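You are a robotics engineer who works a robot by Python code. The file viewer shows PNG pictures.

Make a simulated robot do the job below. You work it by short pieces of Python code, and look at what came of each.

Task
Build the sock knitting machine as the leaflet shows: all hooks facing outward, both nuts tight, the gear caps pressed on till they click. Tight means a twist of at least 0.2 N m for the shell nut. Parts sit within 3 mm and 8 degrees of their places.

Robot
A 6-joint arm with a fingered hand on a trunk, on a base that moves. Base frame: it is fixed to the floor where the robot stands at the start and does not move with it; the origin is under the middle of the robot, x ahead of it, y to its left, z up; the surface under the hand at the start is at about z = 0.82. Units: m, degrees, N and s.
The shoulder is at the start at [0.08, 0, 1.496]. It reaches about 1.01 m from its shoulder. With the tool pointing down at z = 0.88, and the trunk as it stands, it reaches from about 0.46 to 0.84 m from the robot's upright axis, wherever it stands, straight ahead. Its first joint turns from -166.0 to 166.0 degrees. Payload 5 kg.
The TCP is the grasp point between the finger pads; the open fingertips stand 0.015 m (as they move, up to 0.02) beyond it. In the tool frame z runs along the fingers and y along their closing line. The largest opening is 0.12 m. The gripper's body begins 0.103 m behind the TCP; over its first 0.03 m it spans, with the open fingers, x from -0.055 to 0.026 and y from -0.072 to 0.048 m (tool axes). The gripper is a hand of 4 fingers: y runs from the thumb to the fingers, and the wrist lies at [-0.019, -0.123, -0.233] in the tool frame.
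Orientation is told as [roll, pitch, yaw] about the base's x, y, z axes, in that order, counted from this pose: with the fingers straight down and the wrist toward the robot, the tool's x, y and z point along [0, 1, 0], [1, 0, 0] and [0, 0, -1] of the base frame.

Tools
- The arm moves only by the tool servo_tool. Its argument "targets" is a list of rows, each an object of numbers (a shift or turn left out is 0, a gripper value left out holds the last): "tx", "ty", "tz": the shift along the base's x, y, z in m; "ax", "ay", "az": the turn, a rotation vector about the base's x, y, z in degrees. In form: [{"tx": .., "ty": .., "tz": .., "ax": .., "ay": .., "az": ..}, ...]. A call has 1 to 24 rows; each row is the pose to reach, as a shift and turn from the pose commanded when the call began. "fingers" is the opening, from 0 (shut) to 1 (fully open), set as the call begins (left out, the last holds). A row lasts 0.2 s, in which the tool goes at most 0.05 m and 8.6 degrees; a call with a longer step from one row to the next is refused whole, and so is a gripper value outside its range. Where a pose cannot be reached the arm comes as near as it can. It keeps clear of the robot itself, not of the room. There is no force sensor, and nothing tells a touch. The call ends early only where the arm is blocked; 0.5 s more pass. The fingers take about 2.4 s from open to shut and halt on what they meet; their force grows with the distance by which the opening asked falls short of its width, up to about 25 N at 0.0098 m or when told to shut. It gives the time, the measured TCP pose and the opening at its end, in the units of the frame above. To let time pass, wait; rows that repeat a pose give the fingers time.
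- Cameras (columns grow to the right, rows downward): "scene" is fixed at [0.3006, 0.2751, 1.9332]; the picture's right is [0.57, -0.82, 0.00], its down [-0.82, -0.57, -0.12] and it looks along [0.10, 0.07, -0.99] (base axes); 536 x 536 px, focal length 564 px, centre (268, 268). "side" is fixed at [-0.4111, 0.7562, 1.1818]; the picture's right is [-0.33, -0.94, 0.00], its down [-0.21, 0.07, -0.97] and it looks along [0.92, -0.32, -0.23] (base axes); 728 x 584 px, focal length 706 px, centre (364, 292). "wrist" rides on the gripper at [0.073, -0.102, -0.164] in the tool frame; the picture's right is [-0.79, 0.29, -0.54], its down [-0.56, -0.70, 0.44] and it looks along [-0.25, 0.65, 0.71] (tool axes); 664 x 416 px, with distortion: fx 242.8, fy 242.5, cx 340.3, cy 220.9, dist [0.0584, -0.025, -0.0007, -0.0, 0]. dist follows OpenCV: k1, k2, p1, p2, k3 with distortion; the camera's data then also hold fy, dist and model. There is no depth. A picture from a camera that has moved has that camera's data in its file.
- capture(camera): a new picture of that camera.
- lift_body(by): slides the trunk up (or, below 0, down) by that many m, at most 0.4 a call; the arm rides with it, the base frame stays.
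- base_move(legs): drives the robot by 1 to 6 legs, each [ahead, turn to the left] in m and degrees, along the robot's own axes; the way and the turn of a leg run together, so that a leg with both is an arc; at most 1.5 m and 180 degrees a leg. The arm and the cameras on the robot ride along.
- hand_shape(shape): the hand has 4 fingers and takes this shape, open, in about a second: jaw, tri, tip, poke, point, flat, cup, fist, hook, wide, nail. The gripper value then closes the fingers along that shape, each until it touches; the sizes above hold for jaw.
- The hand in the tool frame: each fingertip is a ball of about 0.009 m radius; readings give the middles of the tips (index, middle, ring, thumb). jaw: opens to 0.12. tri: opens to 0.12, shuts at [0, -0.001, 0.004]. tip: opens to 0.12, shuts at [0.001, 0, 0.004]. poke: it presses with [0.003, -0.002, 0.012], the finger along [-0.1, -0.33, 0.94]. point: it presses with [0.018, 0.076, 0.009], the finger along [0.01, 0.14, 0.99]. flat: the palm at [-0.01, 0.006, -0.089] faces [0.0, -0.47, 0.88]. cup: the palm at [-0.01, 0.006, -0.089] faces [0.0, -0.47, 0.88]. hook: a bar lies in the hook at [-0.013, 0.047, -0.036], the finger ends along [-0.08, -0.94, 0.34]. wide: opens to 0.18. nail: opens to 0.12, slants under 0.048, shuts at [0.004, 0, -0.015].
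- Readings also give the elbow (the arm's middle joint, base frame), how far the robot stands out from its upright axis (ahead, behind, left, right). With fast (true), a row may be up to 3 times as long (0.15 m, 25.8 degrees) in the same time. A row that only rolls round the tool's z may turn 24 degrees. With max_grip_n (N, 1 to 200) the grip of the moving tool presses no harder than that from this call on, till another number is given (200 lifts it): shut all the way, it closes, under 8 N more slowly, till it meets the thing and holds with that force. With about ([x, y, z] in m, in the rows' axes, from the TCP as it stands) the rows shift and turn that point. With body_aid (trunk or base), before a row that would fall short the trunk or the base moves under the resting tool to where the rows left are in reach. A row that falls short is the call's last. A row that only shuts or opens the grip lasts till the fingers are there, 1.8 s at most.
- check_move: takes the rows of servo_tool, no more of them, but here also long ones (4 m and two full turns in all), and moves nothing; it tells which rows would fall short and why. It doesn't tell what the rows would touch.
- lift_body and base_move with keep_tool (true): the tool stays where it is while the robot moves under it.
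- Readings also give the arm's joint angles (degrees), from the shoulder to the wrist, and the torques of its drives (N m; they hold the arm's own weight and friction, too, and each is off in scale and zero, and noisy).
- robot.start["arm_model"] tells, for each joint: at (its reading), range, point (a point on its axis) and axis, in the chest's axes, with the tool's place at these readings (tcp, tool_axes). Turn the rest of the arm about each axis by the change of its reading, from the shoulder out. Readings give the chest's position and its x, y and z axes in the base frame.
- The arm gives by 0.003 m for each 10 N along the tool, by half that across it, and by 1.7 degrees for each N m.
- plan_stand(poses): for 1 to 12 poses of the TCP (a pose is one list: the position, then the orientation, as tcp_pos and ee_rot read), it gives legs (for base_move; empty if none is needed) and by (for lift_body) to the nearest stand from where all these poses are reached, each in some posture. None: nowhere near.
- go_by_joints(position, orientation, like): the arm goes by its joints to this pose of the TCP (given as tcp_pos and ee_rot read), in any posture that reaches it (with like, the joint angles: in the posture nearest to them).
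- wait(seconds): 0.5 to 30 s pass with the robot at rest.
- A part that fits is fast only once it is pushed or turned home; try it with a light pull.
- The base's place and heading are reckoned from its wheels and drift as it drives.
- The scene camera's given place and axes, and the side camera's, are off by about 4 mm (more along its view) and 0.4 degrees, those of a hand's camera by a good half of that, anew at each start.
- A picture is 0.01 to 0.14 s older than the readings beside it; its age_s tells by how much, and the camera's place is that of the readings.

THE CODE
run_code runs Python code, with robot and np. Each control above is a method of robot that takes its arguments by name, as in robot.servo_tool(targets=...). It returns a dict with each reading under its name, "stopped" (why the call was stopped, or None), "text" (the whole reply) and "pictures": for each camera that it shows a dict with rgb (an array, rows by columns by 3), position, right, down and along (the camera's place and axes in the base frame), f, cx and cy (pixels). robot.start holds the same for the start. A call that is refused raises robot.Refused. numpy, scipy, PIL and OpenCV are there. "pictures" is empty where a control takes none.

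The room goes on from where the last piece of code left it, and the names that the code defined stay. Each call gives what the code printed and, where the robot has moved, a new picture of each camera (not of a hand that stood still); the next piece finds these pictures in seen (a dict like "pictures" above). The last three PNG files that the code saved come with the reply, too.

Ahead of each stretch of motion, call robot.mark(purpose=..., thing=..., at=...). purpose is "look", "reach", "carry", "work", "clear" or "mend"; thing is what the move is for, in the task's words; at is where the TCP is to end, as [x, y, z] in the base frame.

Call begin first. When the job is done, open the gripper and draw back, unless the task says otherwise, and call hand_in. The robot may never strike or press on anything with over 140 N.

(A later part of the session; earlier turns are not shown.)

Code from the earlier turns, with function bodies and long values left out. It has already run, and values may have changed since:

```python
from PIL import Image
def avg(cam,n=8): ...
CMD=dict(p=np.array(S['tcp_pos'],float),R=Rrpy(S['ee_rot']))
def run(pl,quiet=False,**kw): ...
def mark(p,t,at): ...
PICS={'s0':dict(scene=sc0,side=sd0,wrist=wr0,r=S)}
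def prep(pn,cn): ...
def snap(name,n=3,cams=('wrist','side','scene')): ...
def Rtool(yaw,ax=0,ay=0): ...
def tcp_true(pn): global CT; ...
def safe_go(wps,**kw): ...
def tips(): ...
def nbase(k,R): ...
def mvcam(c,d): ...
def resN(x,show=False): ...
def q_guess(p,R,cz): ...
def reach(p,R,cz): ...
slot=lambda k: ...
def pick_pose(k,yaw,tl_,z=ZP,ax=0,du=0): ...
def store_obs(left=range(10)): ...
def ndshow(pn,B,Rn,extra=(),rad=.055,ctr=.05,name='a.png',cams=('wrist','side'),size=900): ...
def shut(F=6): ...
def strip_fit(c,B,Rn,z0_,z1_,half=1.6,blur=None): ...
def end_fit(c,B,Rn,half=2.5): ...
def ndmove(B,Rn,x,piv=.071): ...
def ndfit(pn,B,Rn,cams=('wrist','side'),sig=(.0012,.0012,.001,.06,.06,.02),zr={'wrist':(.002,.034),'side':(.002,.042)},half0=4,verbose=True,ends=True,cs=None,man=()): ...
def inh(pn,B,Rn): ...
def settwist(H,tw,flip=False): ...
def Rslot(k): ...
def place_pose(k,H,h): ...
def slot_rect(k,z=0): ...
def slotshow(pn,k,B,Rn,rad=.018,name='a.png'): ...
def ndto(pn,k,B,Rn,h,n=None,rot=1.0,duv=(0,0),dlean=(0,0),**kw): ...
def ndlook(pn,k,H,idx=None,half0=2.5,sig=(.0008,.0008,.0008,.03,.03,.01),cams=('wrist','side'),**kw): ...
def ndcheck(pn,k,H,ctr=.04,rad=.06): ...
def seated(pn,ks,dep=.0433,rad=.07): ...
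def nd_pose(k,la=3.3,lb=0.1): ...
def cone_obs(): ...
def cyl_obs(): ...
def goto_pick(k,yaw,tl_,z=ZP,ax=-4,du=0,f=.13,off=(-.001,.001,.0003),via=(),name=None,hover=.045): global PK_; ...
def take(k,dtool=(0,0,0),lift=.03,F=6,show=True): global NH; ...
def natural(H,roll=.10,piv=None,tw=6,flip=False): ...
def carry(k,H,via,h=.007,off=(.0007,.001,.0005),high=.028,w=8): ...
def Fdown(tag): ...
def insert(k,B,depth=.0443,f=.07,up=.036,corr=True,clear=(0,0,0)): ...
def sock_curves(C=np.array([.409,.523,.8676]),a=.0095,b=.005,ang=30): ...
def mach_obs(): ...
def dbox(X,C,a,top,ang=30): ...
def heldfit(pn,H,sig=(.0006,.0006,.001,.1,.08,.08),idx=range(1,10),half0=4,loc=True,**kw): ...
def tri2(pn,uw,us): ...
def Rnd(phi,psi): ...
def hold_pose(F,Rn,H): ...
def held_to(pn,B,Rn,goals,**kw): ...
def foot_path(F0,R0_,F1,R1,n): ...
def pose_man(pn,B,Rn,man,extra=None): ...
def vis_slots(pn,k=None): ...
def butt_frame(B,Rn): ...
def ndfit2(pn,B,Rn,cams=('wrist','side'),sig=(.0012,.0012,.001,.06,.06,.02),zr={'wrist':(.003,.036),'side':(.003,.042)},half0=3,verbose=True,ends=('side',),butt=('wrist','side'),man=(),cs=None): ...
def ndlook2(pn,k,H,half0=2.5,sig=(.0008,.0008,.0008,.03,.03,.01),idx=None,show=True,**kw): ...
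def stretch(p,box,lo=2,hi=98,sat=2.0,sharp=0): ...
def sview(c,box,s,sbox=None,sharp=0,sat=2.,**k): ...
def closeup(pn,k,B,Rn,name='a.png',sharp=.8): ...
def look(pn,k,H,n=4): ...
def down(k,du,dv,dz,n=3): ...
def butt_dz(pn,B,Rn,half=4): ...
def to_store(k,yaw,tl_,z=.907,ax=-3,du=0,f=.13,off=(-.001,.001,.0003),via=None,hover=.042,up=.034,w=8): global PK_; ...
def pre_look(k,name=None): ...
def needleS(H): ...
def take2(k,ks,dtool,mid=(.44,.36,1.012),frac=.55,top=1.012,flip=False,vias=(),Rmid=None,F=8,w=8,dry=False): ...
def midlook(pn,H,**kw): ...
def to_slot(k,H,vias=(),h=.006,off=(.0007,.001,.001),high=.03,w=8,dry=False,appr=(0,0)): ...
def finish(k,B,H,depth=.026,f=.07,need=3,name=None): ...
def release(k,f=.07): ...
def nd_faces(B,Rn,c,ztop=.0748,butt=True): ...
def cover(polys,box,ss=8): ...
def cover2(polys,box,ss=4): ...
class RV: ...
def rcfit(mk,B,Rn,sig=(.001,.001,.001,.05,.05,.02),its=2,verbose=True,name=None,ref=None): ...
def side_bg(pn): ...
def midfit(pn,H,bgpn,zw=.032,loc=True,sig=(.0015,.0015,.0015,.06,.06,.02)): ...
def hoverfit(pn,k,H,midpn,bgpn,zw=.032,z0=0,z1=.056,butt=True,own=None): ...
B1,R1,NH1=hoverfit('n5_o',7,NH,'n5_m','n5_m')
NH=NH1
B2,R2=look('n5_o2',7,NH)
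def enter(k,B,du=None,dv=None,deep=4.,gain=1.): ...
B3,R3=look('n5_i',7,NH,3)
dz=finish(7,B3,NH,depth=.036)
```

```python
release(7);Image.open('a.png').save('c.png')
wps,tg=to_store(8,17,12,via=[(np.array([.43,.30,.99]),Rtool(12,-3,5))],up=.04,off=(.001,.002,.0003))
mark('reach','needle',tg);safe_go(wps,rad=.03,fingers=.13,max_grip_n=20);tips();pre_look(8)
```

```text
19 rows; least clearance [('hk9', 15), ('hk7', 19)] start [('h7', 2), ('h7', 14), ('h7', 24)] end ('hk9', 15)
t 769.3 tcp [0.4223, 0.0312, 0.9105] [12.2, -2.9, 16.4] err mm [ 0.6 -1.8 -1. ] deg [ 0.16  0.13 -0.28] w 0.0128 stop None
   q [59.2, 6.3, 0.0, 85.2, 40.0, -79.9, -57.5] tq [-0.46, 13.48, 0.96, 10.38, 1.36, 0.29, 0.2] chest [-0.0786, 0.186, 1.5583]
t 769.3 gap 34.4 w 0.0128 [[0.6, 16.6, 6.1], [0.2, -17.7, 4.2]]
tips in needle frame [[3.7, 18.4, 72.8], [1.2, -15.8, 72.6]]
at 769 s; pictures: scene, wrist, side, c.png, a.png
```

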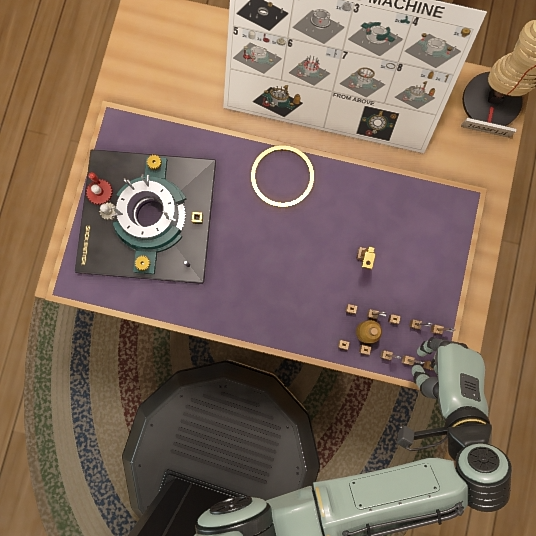

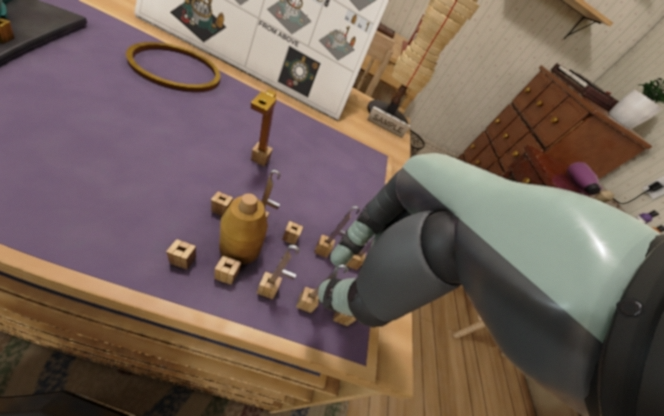

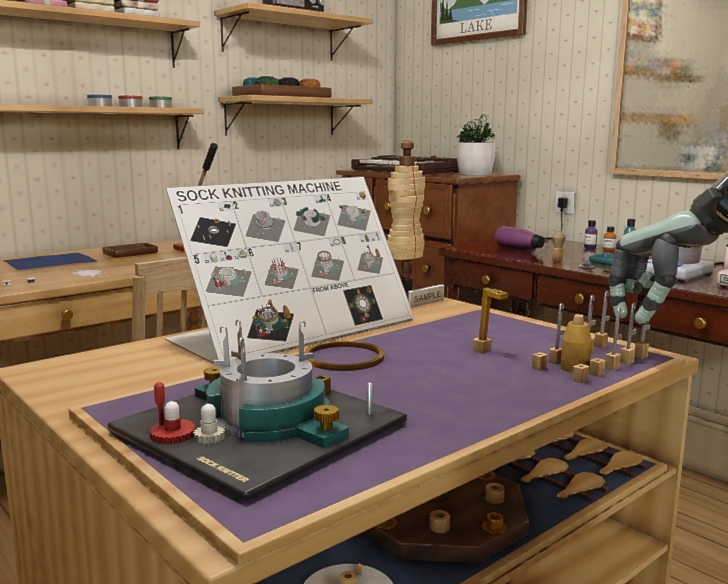

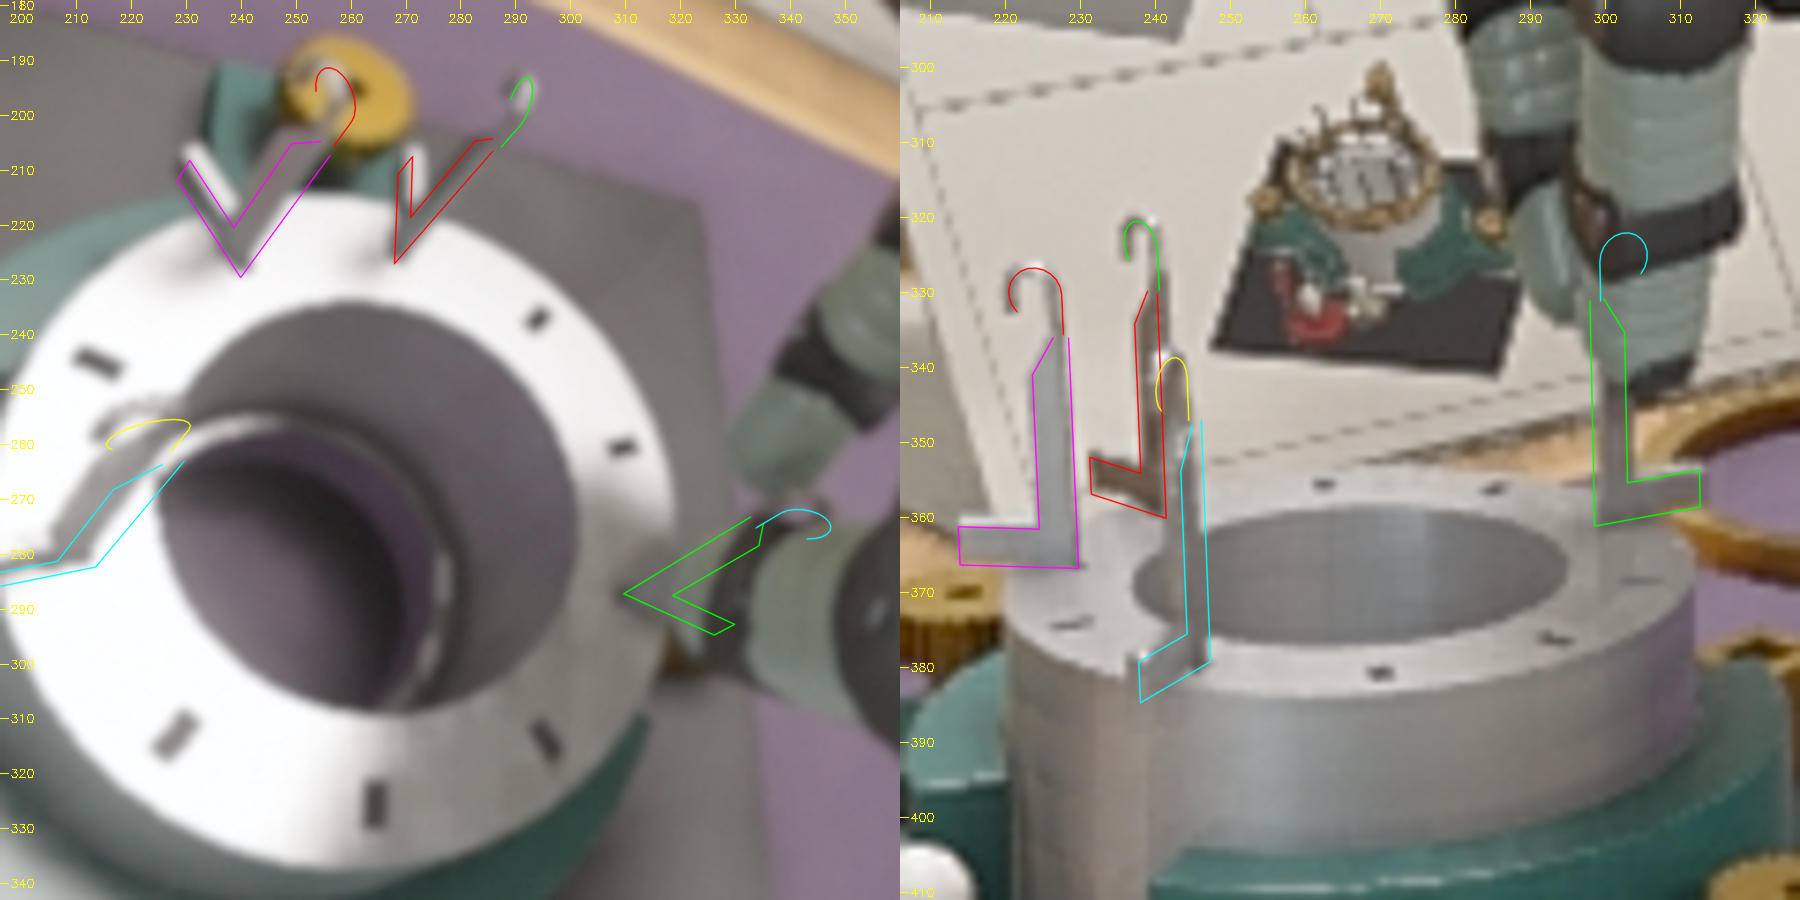

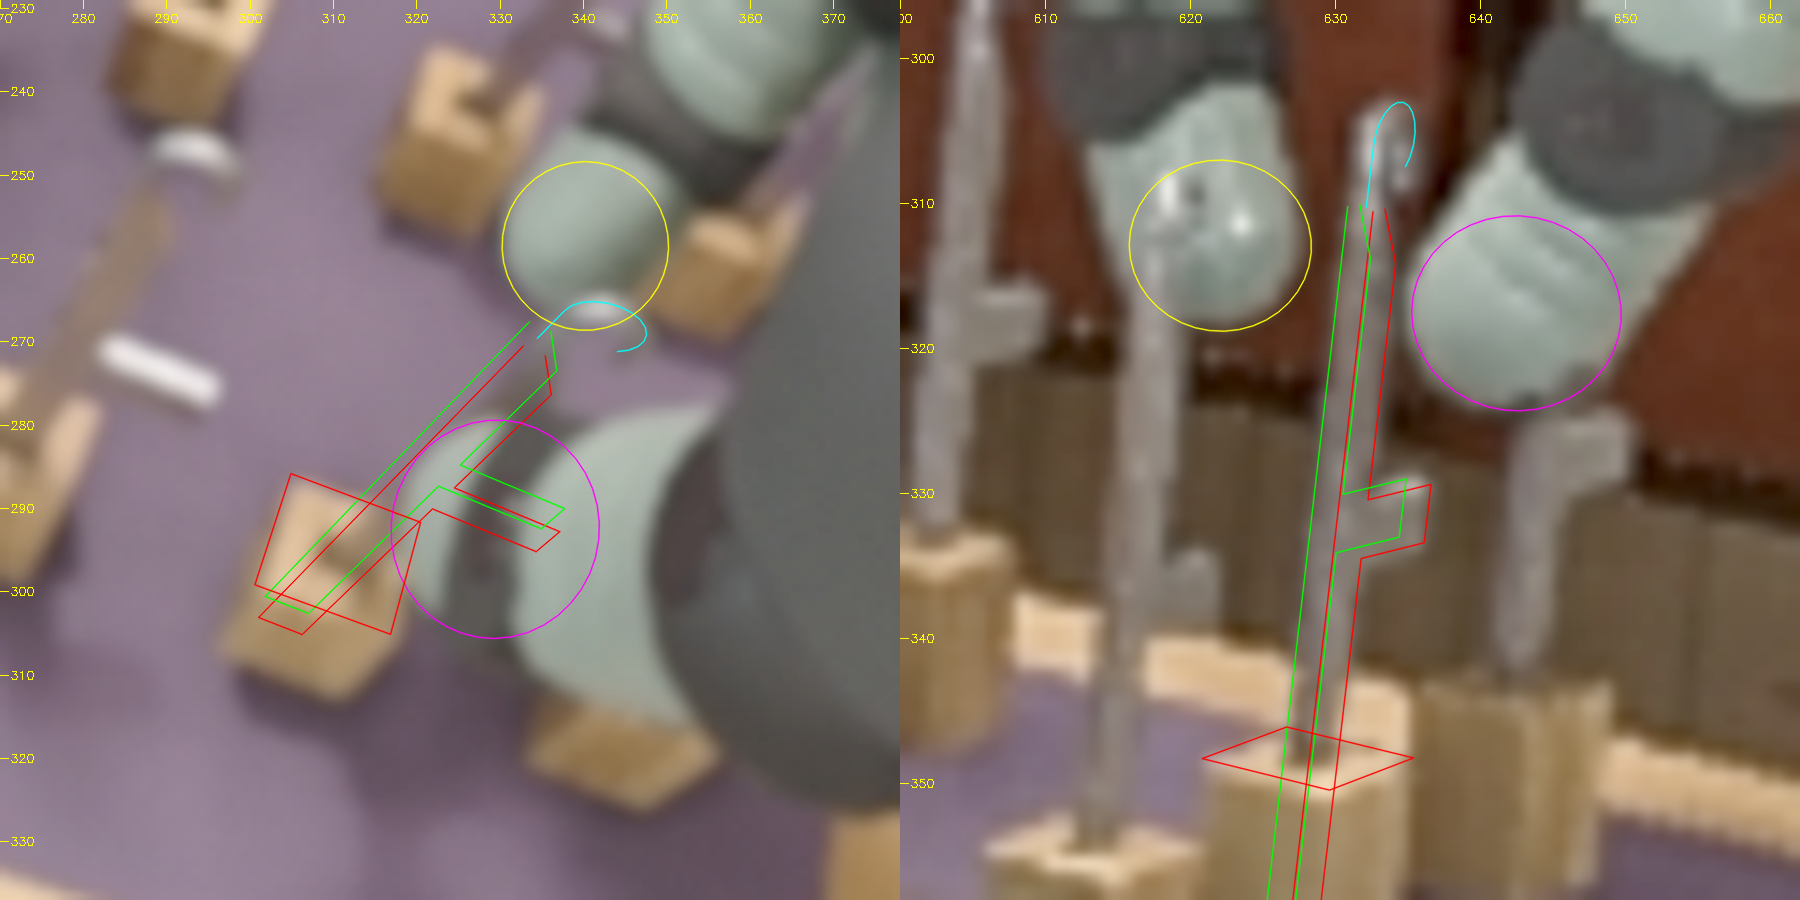

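```python
def midlook2(pn,H,bgpn,zw=.032):
    snap(pn,5,('wrist','side'));PICS[pn]['side']=avg('side',4);prep(pn,'wrist');p,R=tcp_true(pn)
    B,Rn=ndfit(pn,p+R@H[0],R@H[1],sig=(.0015,.0015,.001,.06,.06,.02),ends=False,verbose=False,half0=5,zr={'wrist':(.002,zw+.002),'side':(.002,.042)})
    return midfit(pn,((B-p)@R,R.T@Rn),bgpn,zw=zw)
H0=take2(8,6,(1.4,-.5,-.8),mid=(.425,.40,1.0),frac=.6,vias=[(CMD['p']+[.008,.012,.10],CMD['R'],.03),(np.array([.445,.26,1.008]),Rtool(3,-3,11))])
NH=midlook2('n8_m',H0,'n8_pre',zw=.024)
```

```text
15 rows [('bt7', 17), ('bt7', 18), ('bt7', 18)] place rpy [  9.  -3. -30.] [15.18  0.53]
t 770.9 gap 17.5 w 0.0 [[3.0, 6.0, 5.3], [0.4, -11.2, 3.7]]
t 774.6 tcp [0.425, 0.4015, 0.999] [10.1, -2.2, -11.8] err mm [ 0.   1.5 -1. ] deg [ 0.13  0.36 -0.23] w 0.0 stop None
   q [-11.6, -6.3, 0.0, 114.8, -18.8, -72.5, 43.7] tq [-0.68, 9.93, 0.59, 10.38, -0.68, 1.16, 0.15] chest [-0.0789, 0.186, 1.5583]
rc [-1.1 -1.2 -0.5] [ 1.1 -1.   1.8] foot moved [ 0.17  0.19 -0.49] sd [0.14 0.2  0.37] rms [1.7, 14.9]
in hand: foot [-11.   -6.   78.4] axis [ 0.162  0.059 -0.985] hook [-0.974  0.167 -0.151]
at 775 s; pictures: scene, wrist, side, b.png, a.png
```

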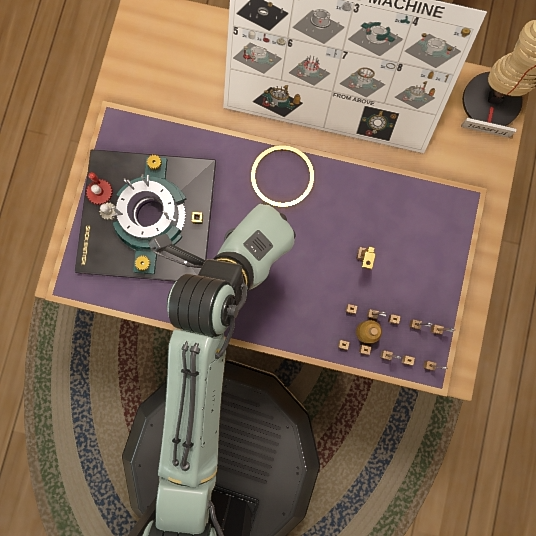

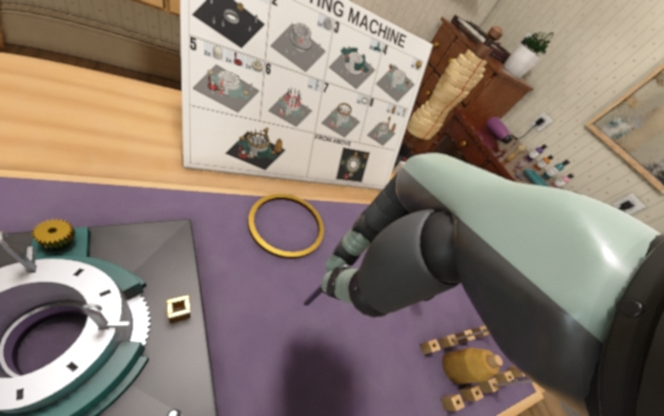

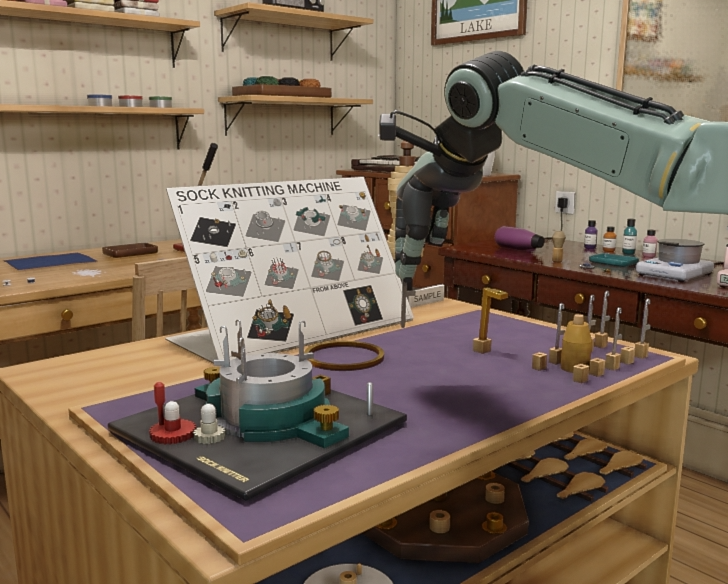

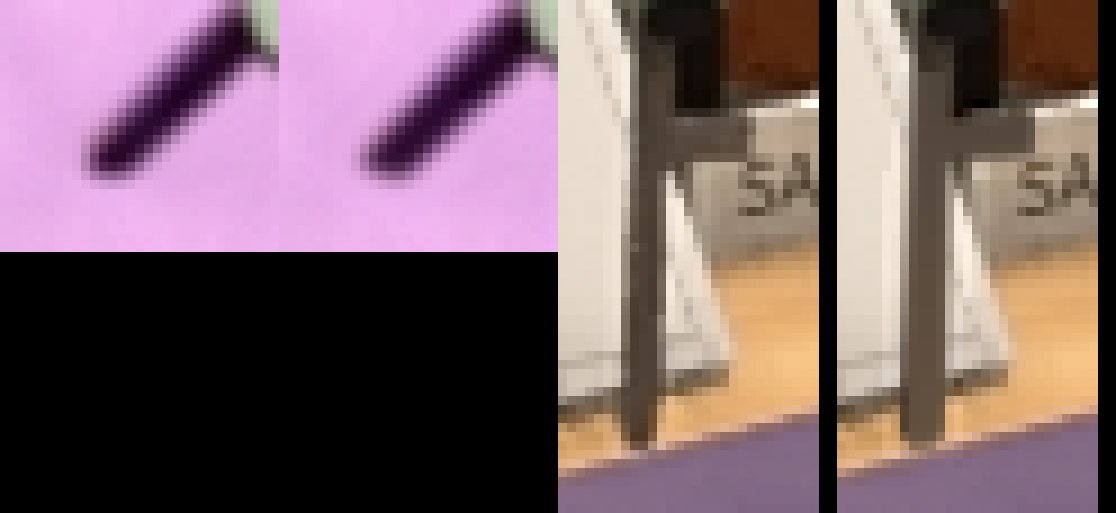

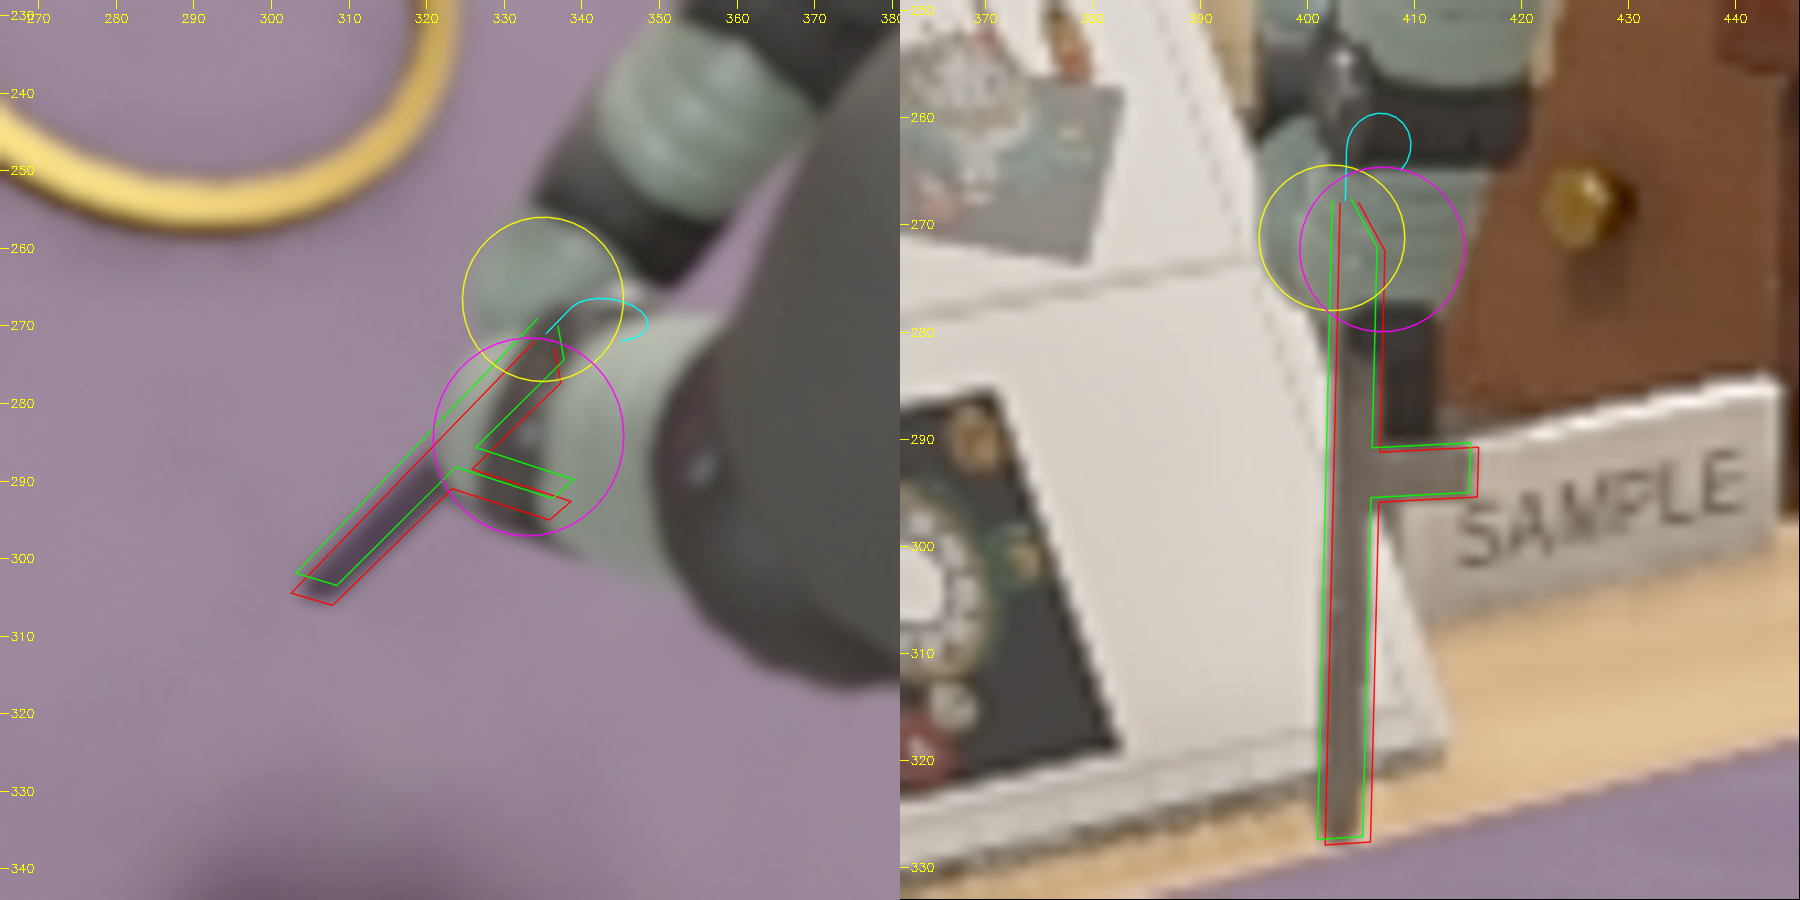

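```python
NH=settwist(NH,8)
to_slot(6,NH,appr=(-.001,-.014),high=.012)
B1,R1=look('n8_o',6,NH);print(np.round((B1-slot(6))@Rslot(6)*1e3,2))
B1,R1,NH1=hoverfit('n8_o',6,NH,'n8_m','n8_m',zw=.024)
```

```text
rpy [  9.4  -3.4 -32.5] 7 rows [('h7', 134), ('h7', 105), ('h7', 65), ('h7', 30), ('h7', 22), ('s7', 22), ('s7', 22)] ('h7', 22) [16.68  0.54]
t 776.4 tcp [0.3445, 0.5566, 0.9906] [9.3, -3.1, -32.6] err mm [-0.3 -1.6 -1.1] deg [ 0.1   0.28 -0.06] w 0.0 stop None
   q [-43.8, 6.6, 0.0, 98.7, -40.9, -96.7, 88.6] tq [-0.2, 14.27, 0.72, 10.4, -1.42, 0.3, 0.14] chest [-0.0788, 0.1865, 1.5583]
true-cmd [-0.3 -2.  -1. ] t 776.4
[0.81 0.42 5.98]
rc [ 1.   0.7 -0.8] [-0.3  0.7  1.6] foot moved [ 0.13  0.34 -0.78] sd [0.11 0.13 0.25] rms [1.5, 9.4]
in hand: foot [-11.2  -5.7  79.2] axis [ 0.151  0.067 -0.986] hook [-0.975  0.176 -0.137]
foot-slot (u,v,z) [0.94 0.75 5.2 ] lean u,v [0.7 0.6] twist 1.5
at 776 s; pictures: scene, wrist, side, b.png, a.png
```

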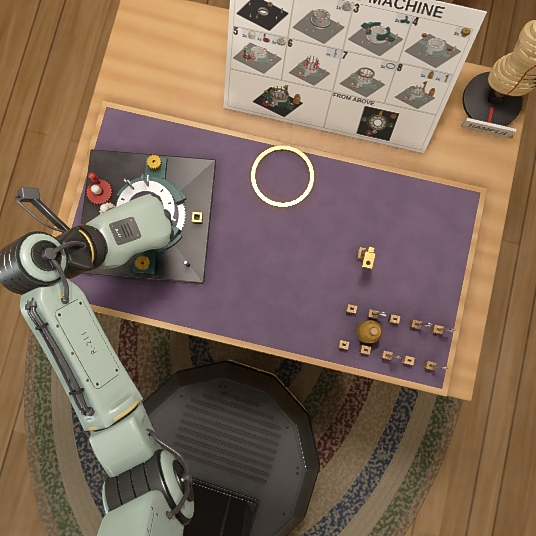

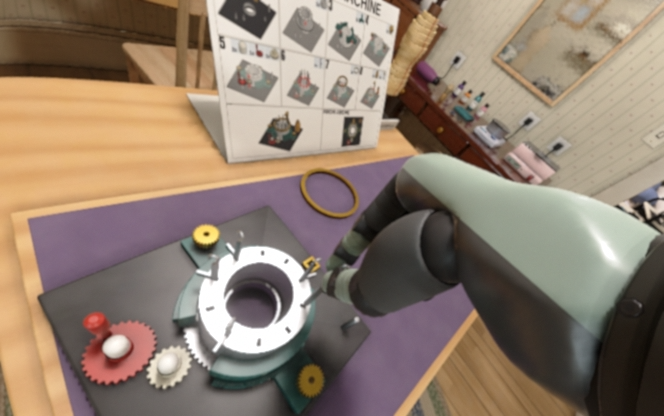

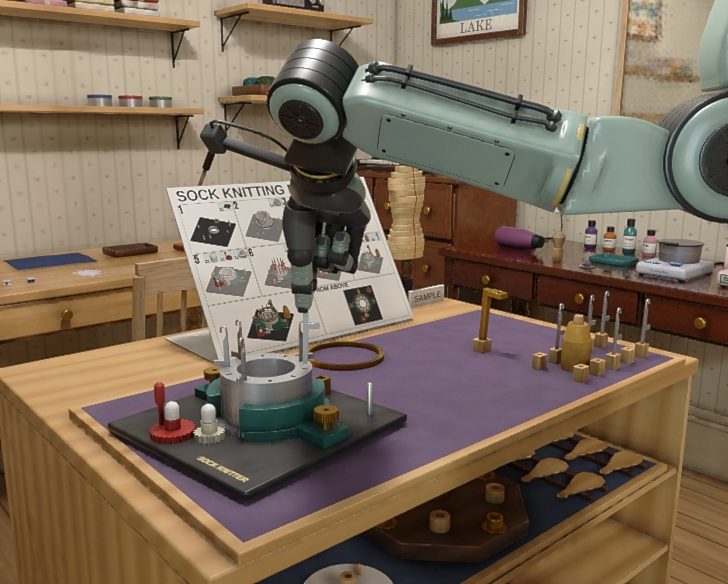

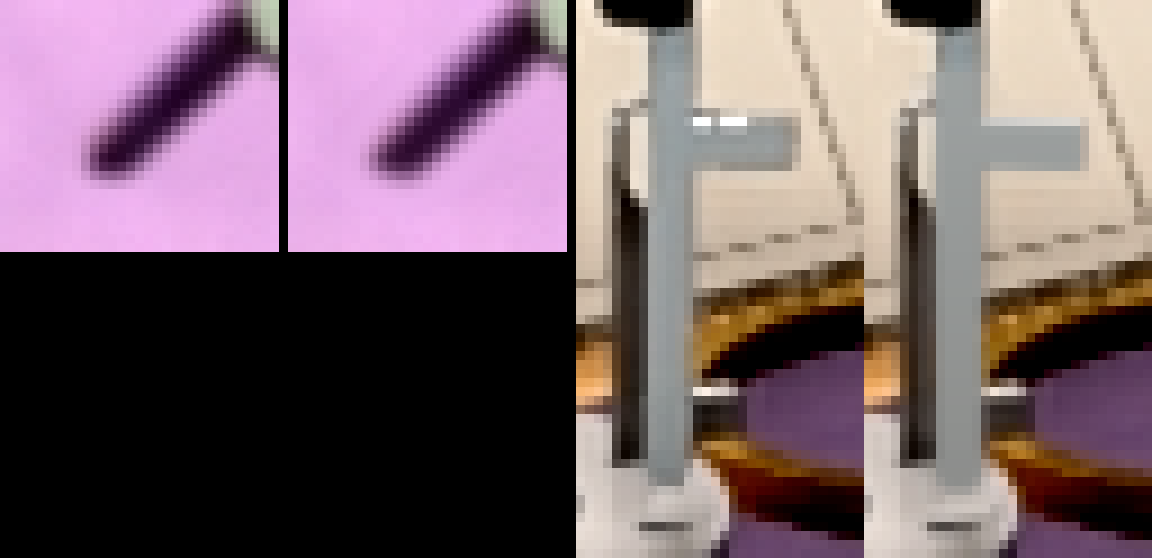

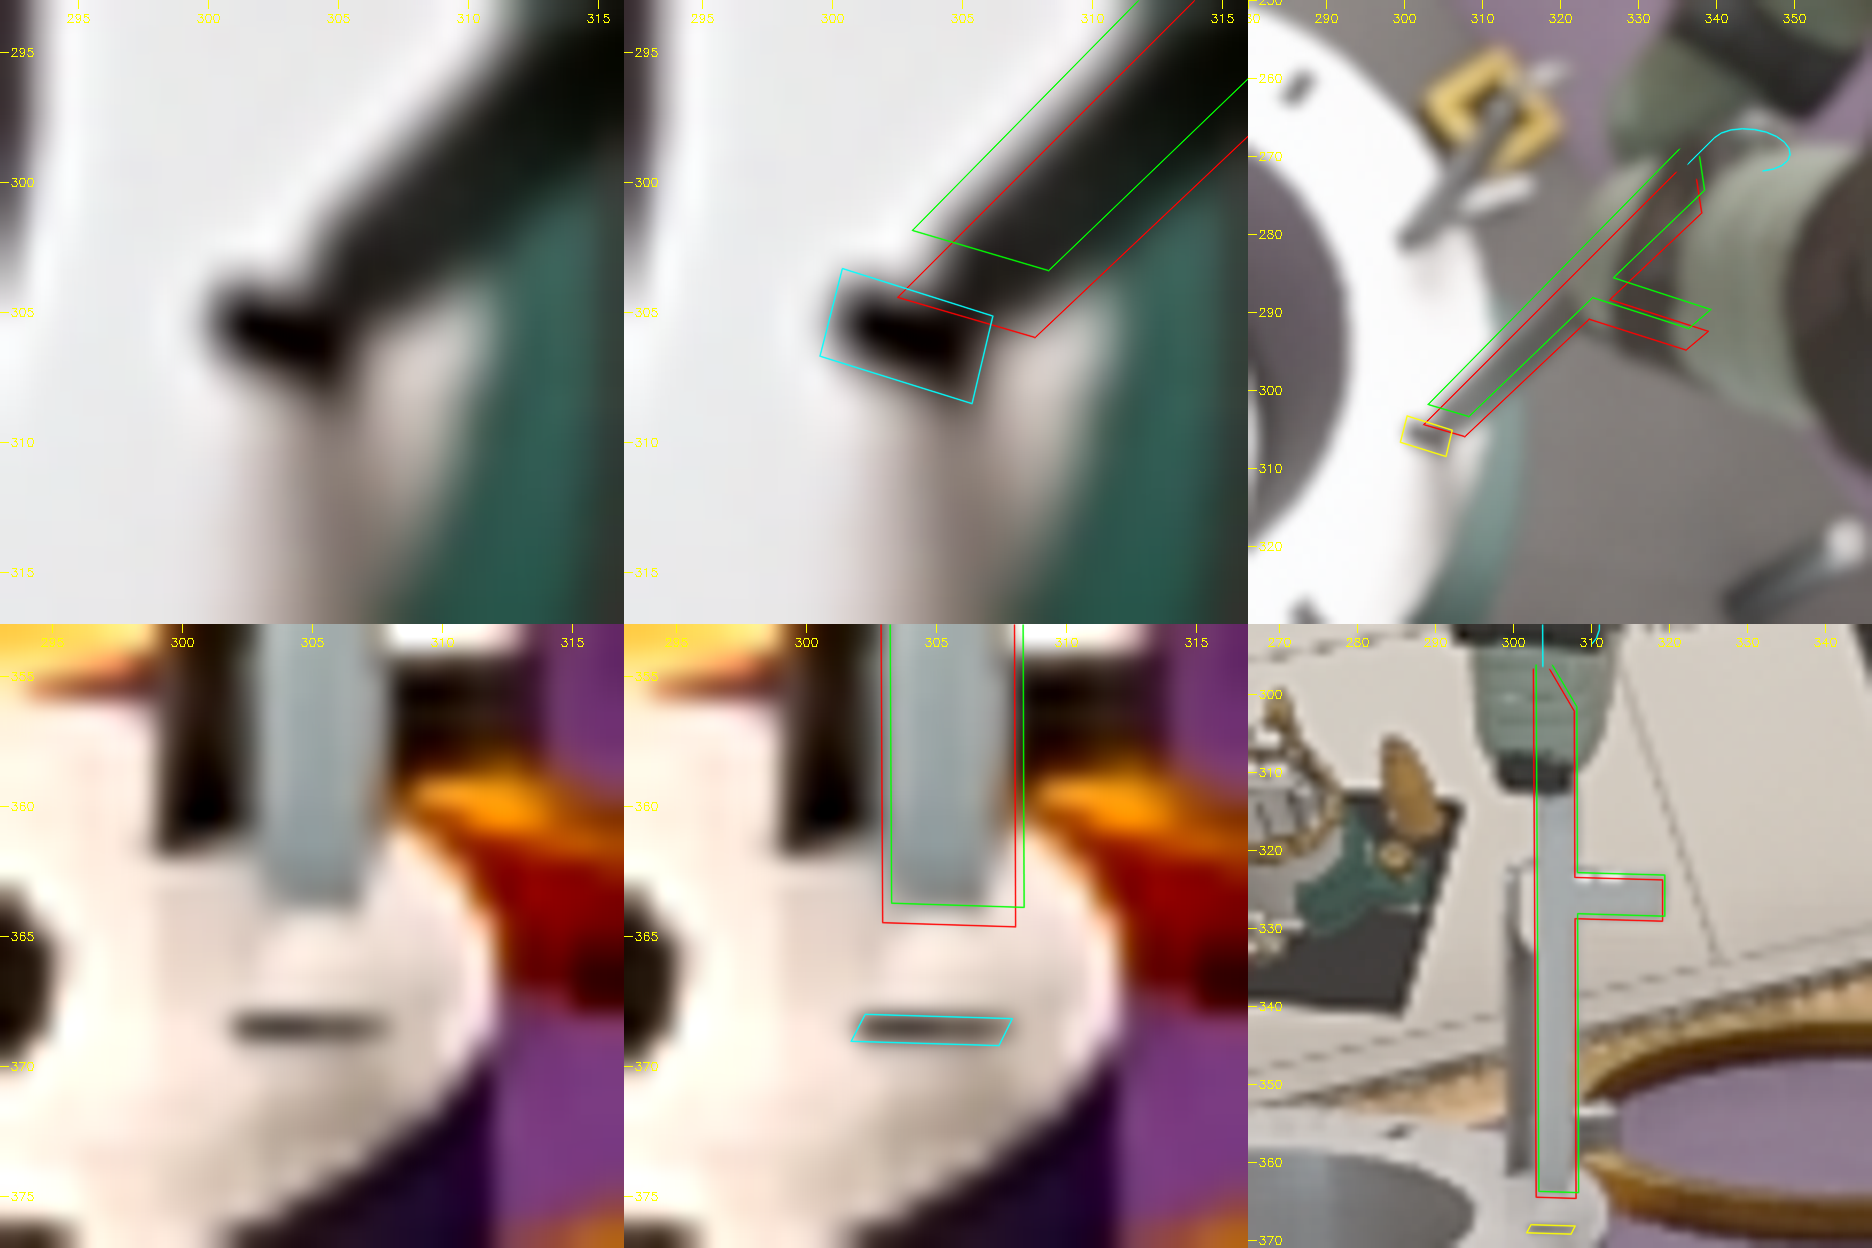

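```python
p,R=tcp_true('n8_o');B1,R1=p+R@NH[0],R@NH[1]
ndto('n8_o',6,B1,R1,.0014,duv=(.1,0))
B2,R2=look('n8_o2',6,NH);closeup('n8_o2',6,B2,R2)
```

```text
true-cmd [-0.4 -2.3 -1. ] t 777.2
foot-slot (u,v,z) [-0.14 -0.02  1.48] lean u,v [0.4 0. ] twist -0.1
at 777 s; pictures: scene, wrist, side, a.png
```

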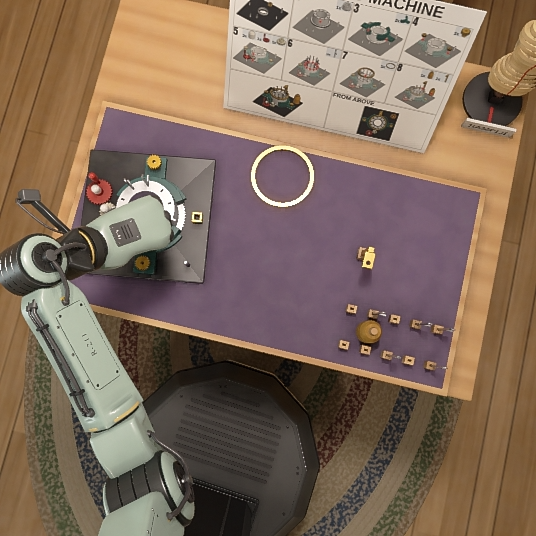

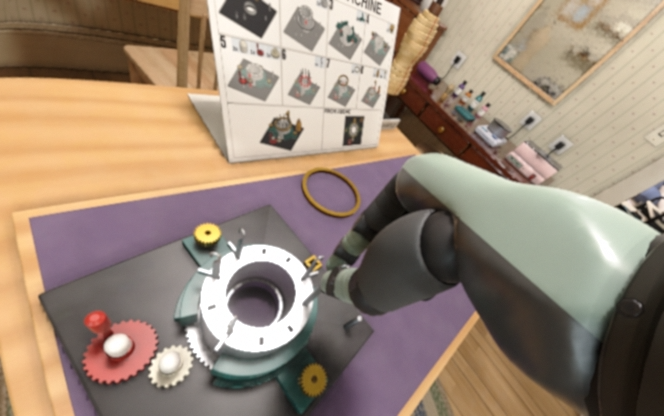

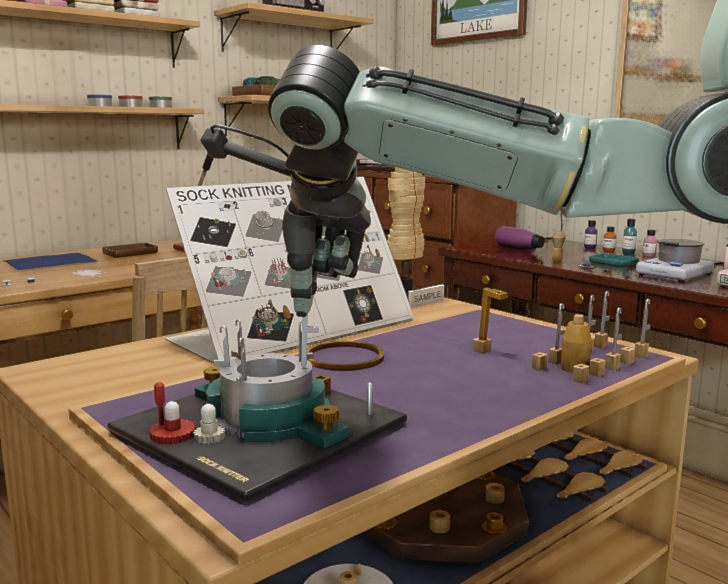

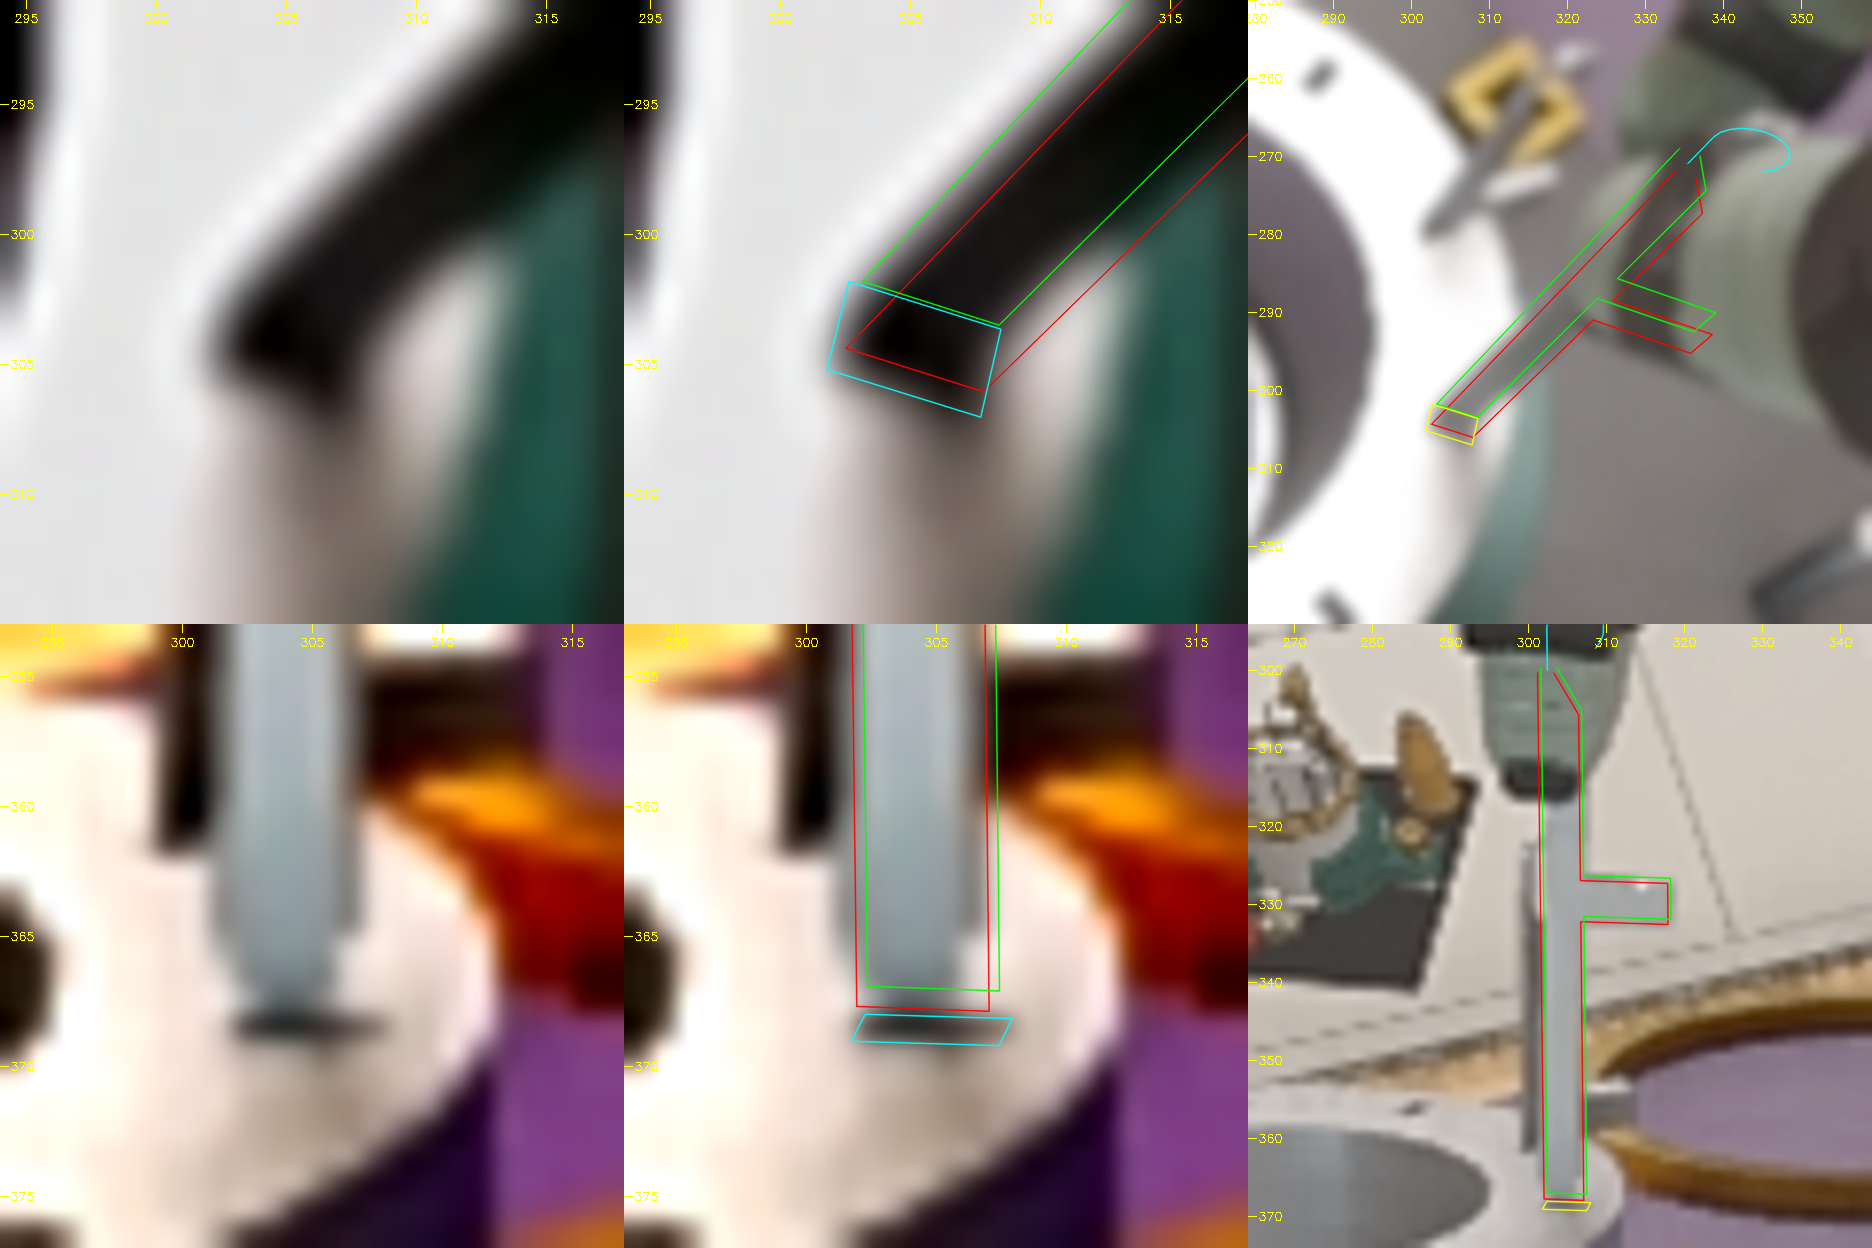

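```python
enter(6,B2,du=.85,dv=.15)
B3,R3=look('n8_i',6,NH,3);closeup('n8_i',6,B3,R3);print(butt_dz('n8_o2',B2,R2),butt_dz('n8_i',B3,R3))
```

```text
true-cmd [-0.8 -1.8 -0.6] t 778.3
foot-slot (u,v,z) [ 0.52 -0.61 -3.66] lean u,v [0.4 0.1] twist -0.1
{'wrist': (np.float64(-5.1), np.float64(0.18), 29), 'side': (np.float64(-0.4), np.float64(0.22), 31)} {'wrist': (np.float64(-5.1), np.float64(0.21), 30), 'side': (np.float64(-0.2), np.float64(0.51), 31)}
at 778 s; pictures: scene, wrist, side, a.png
```

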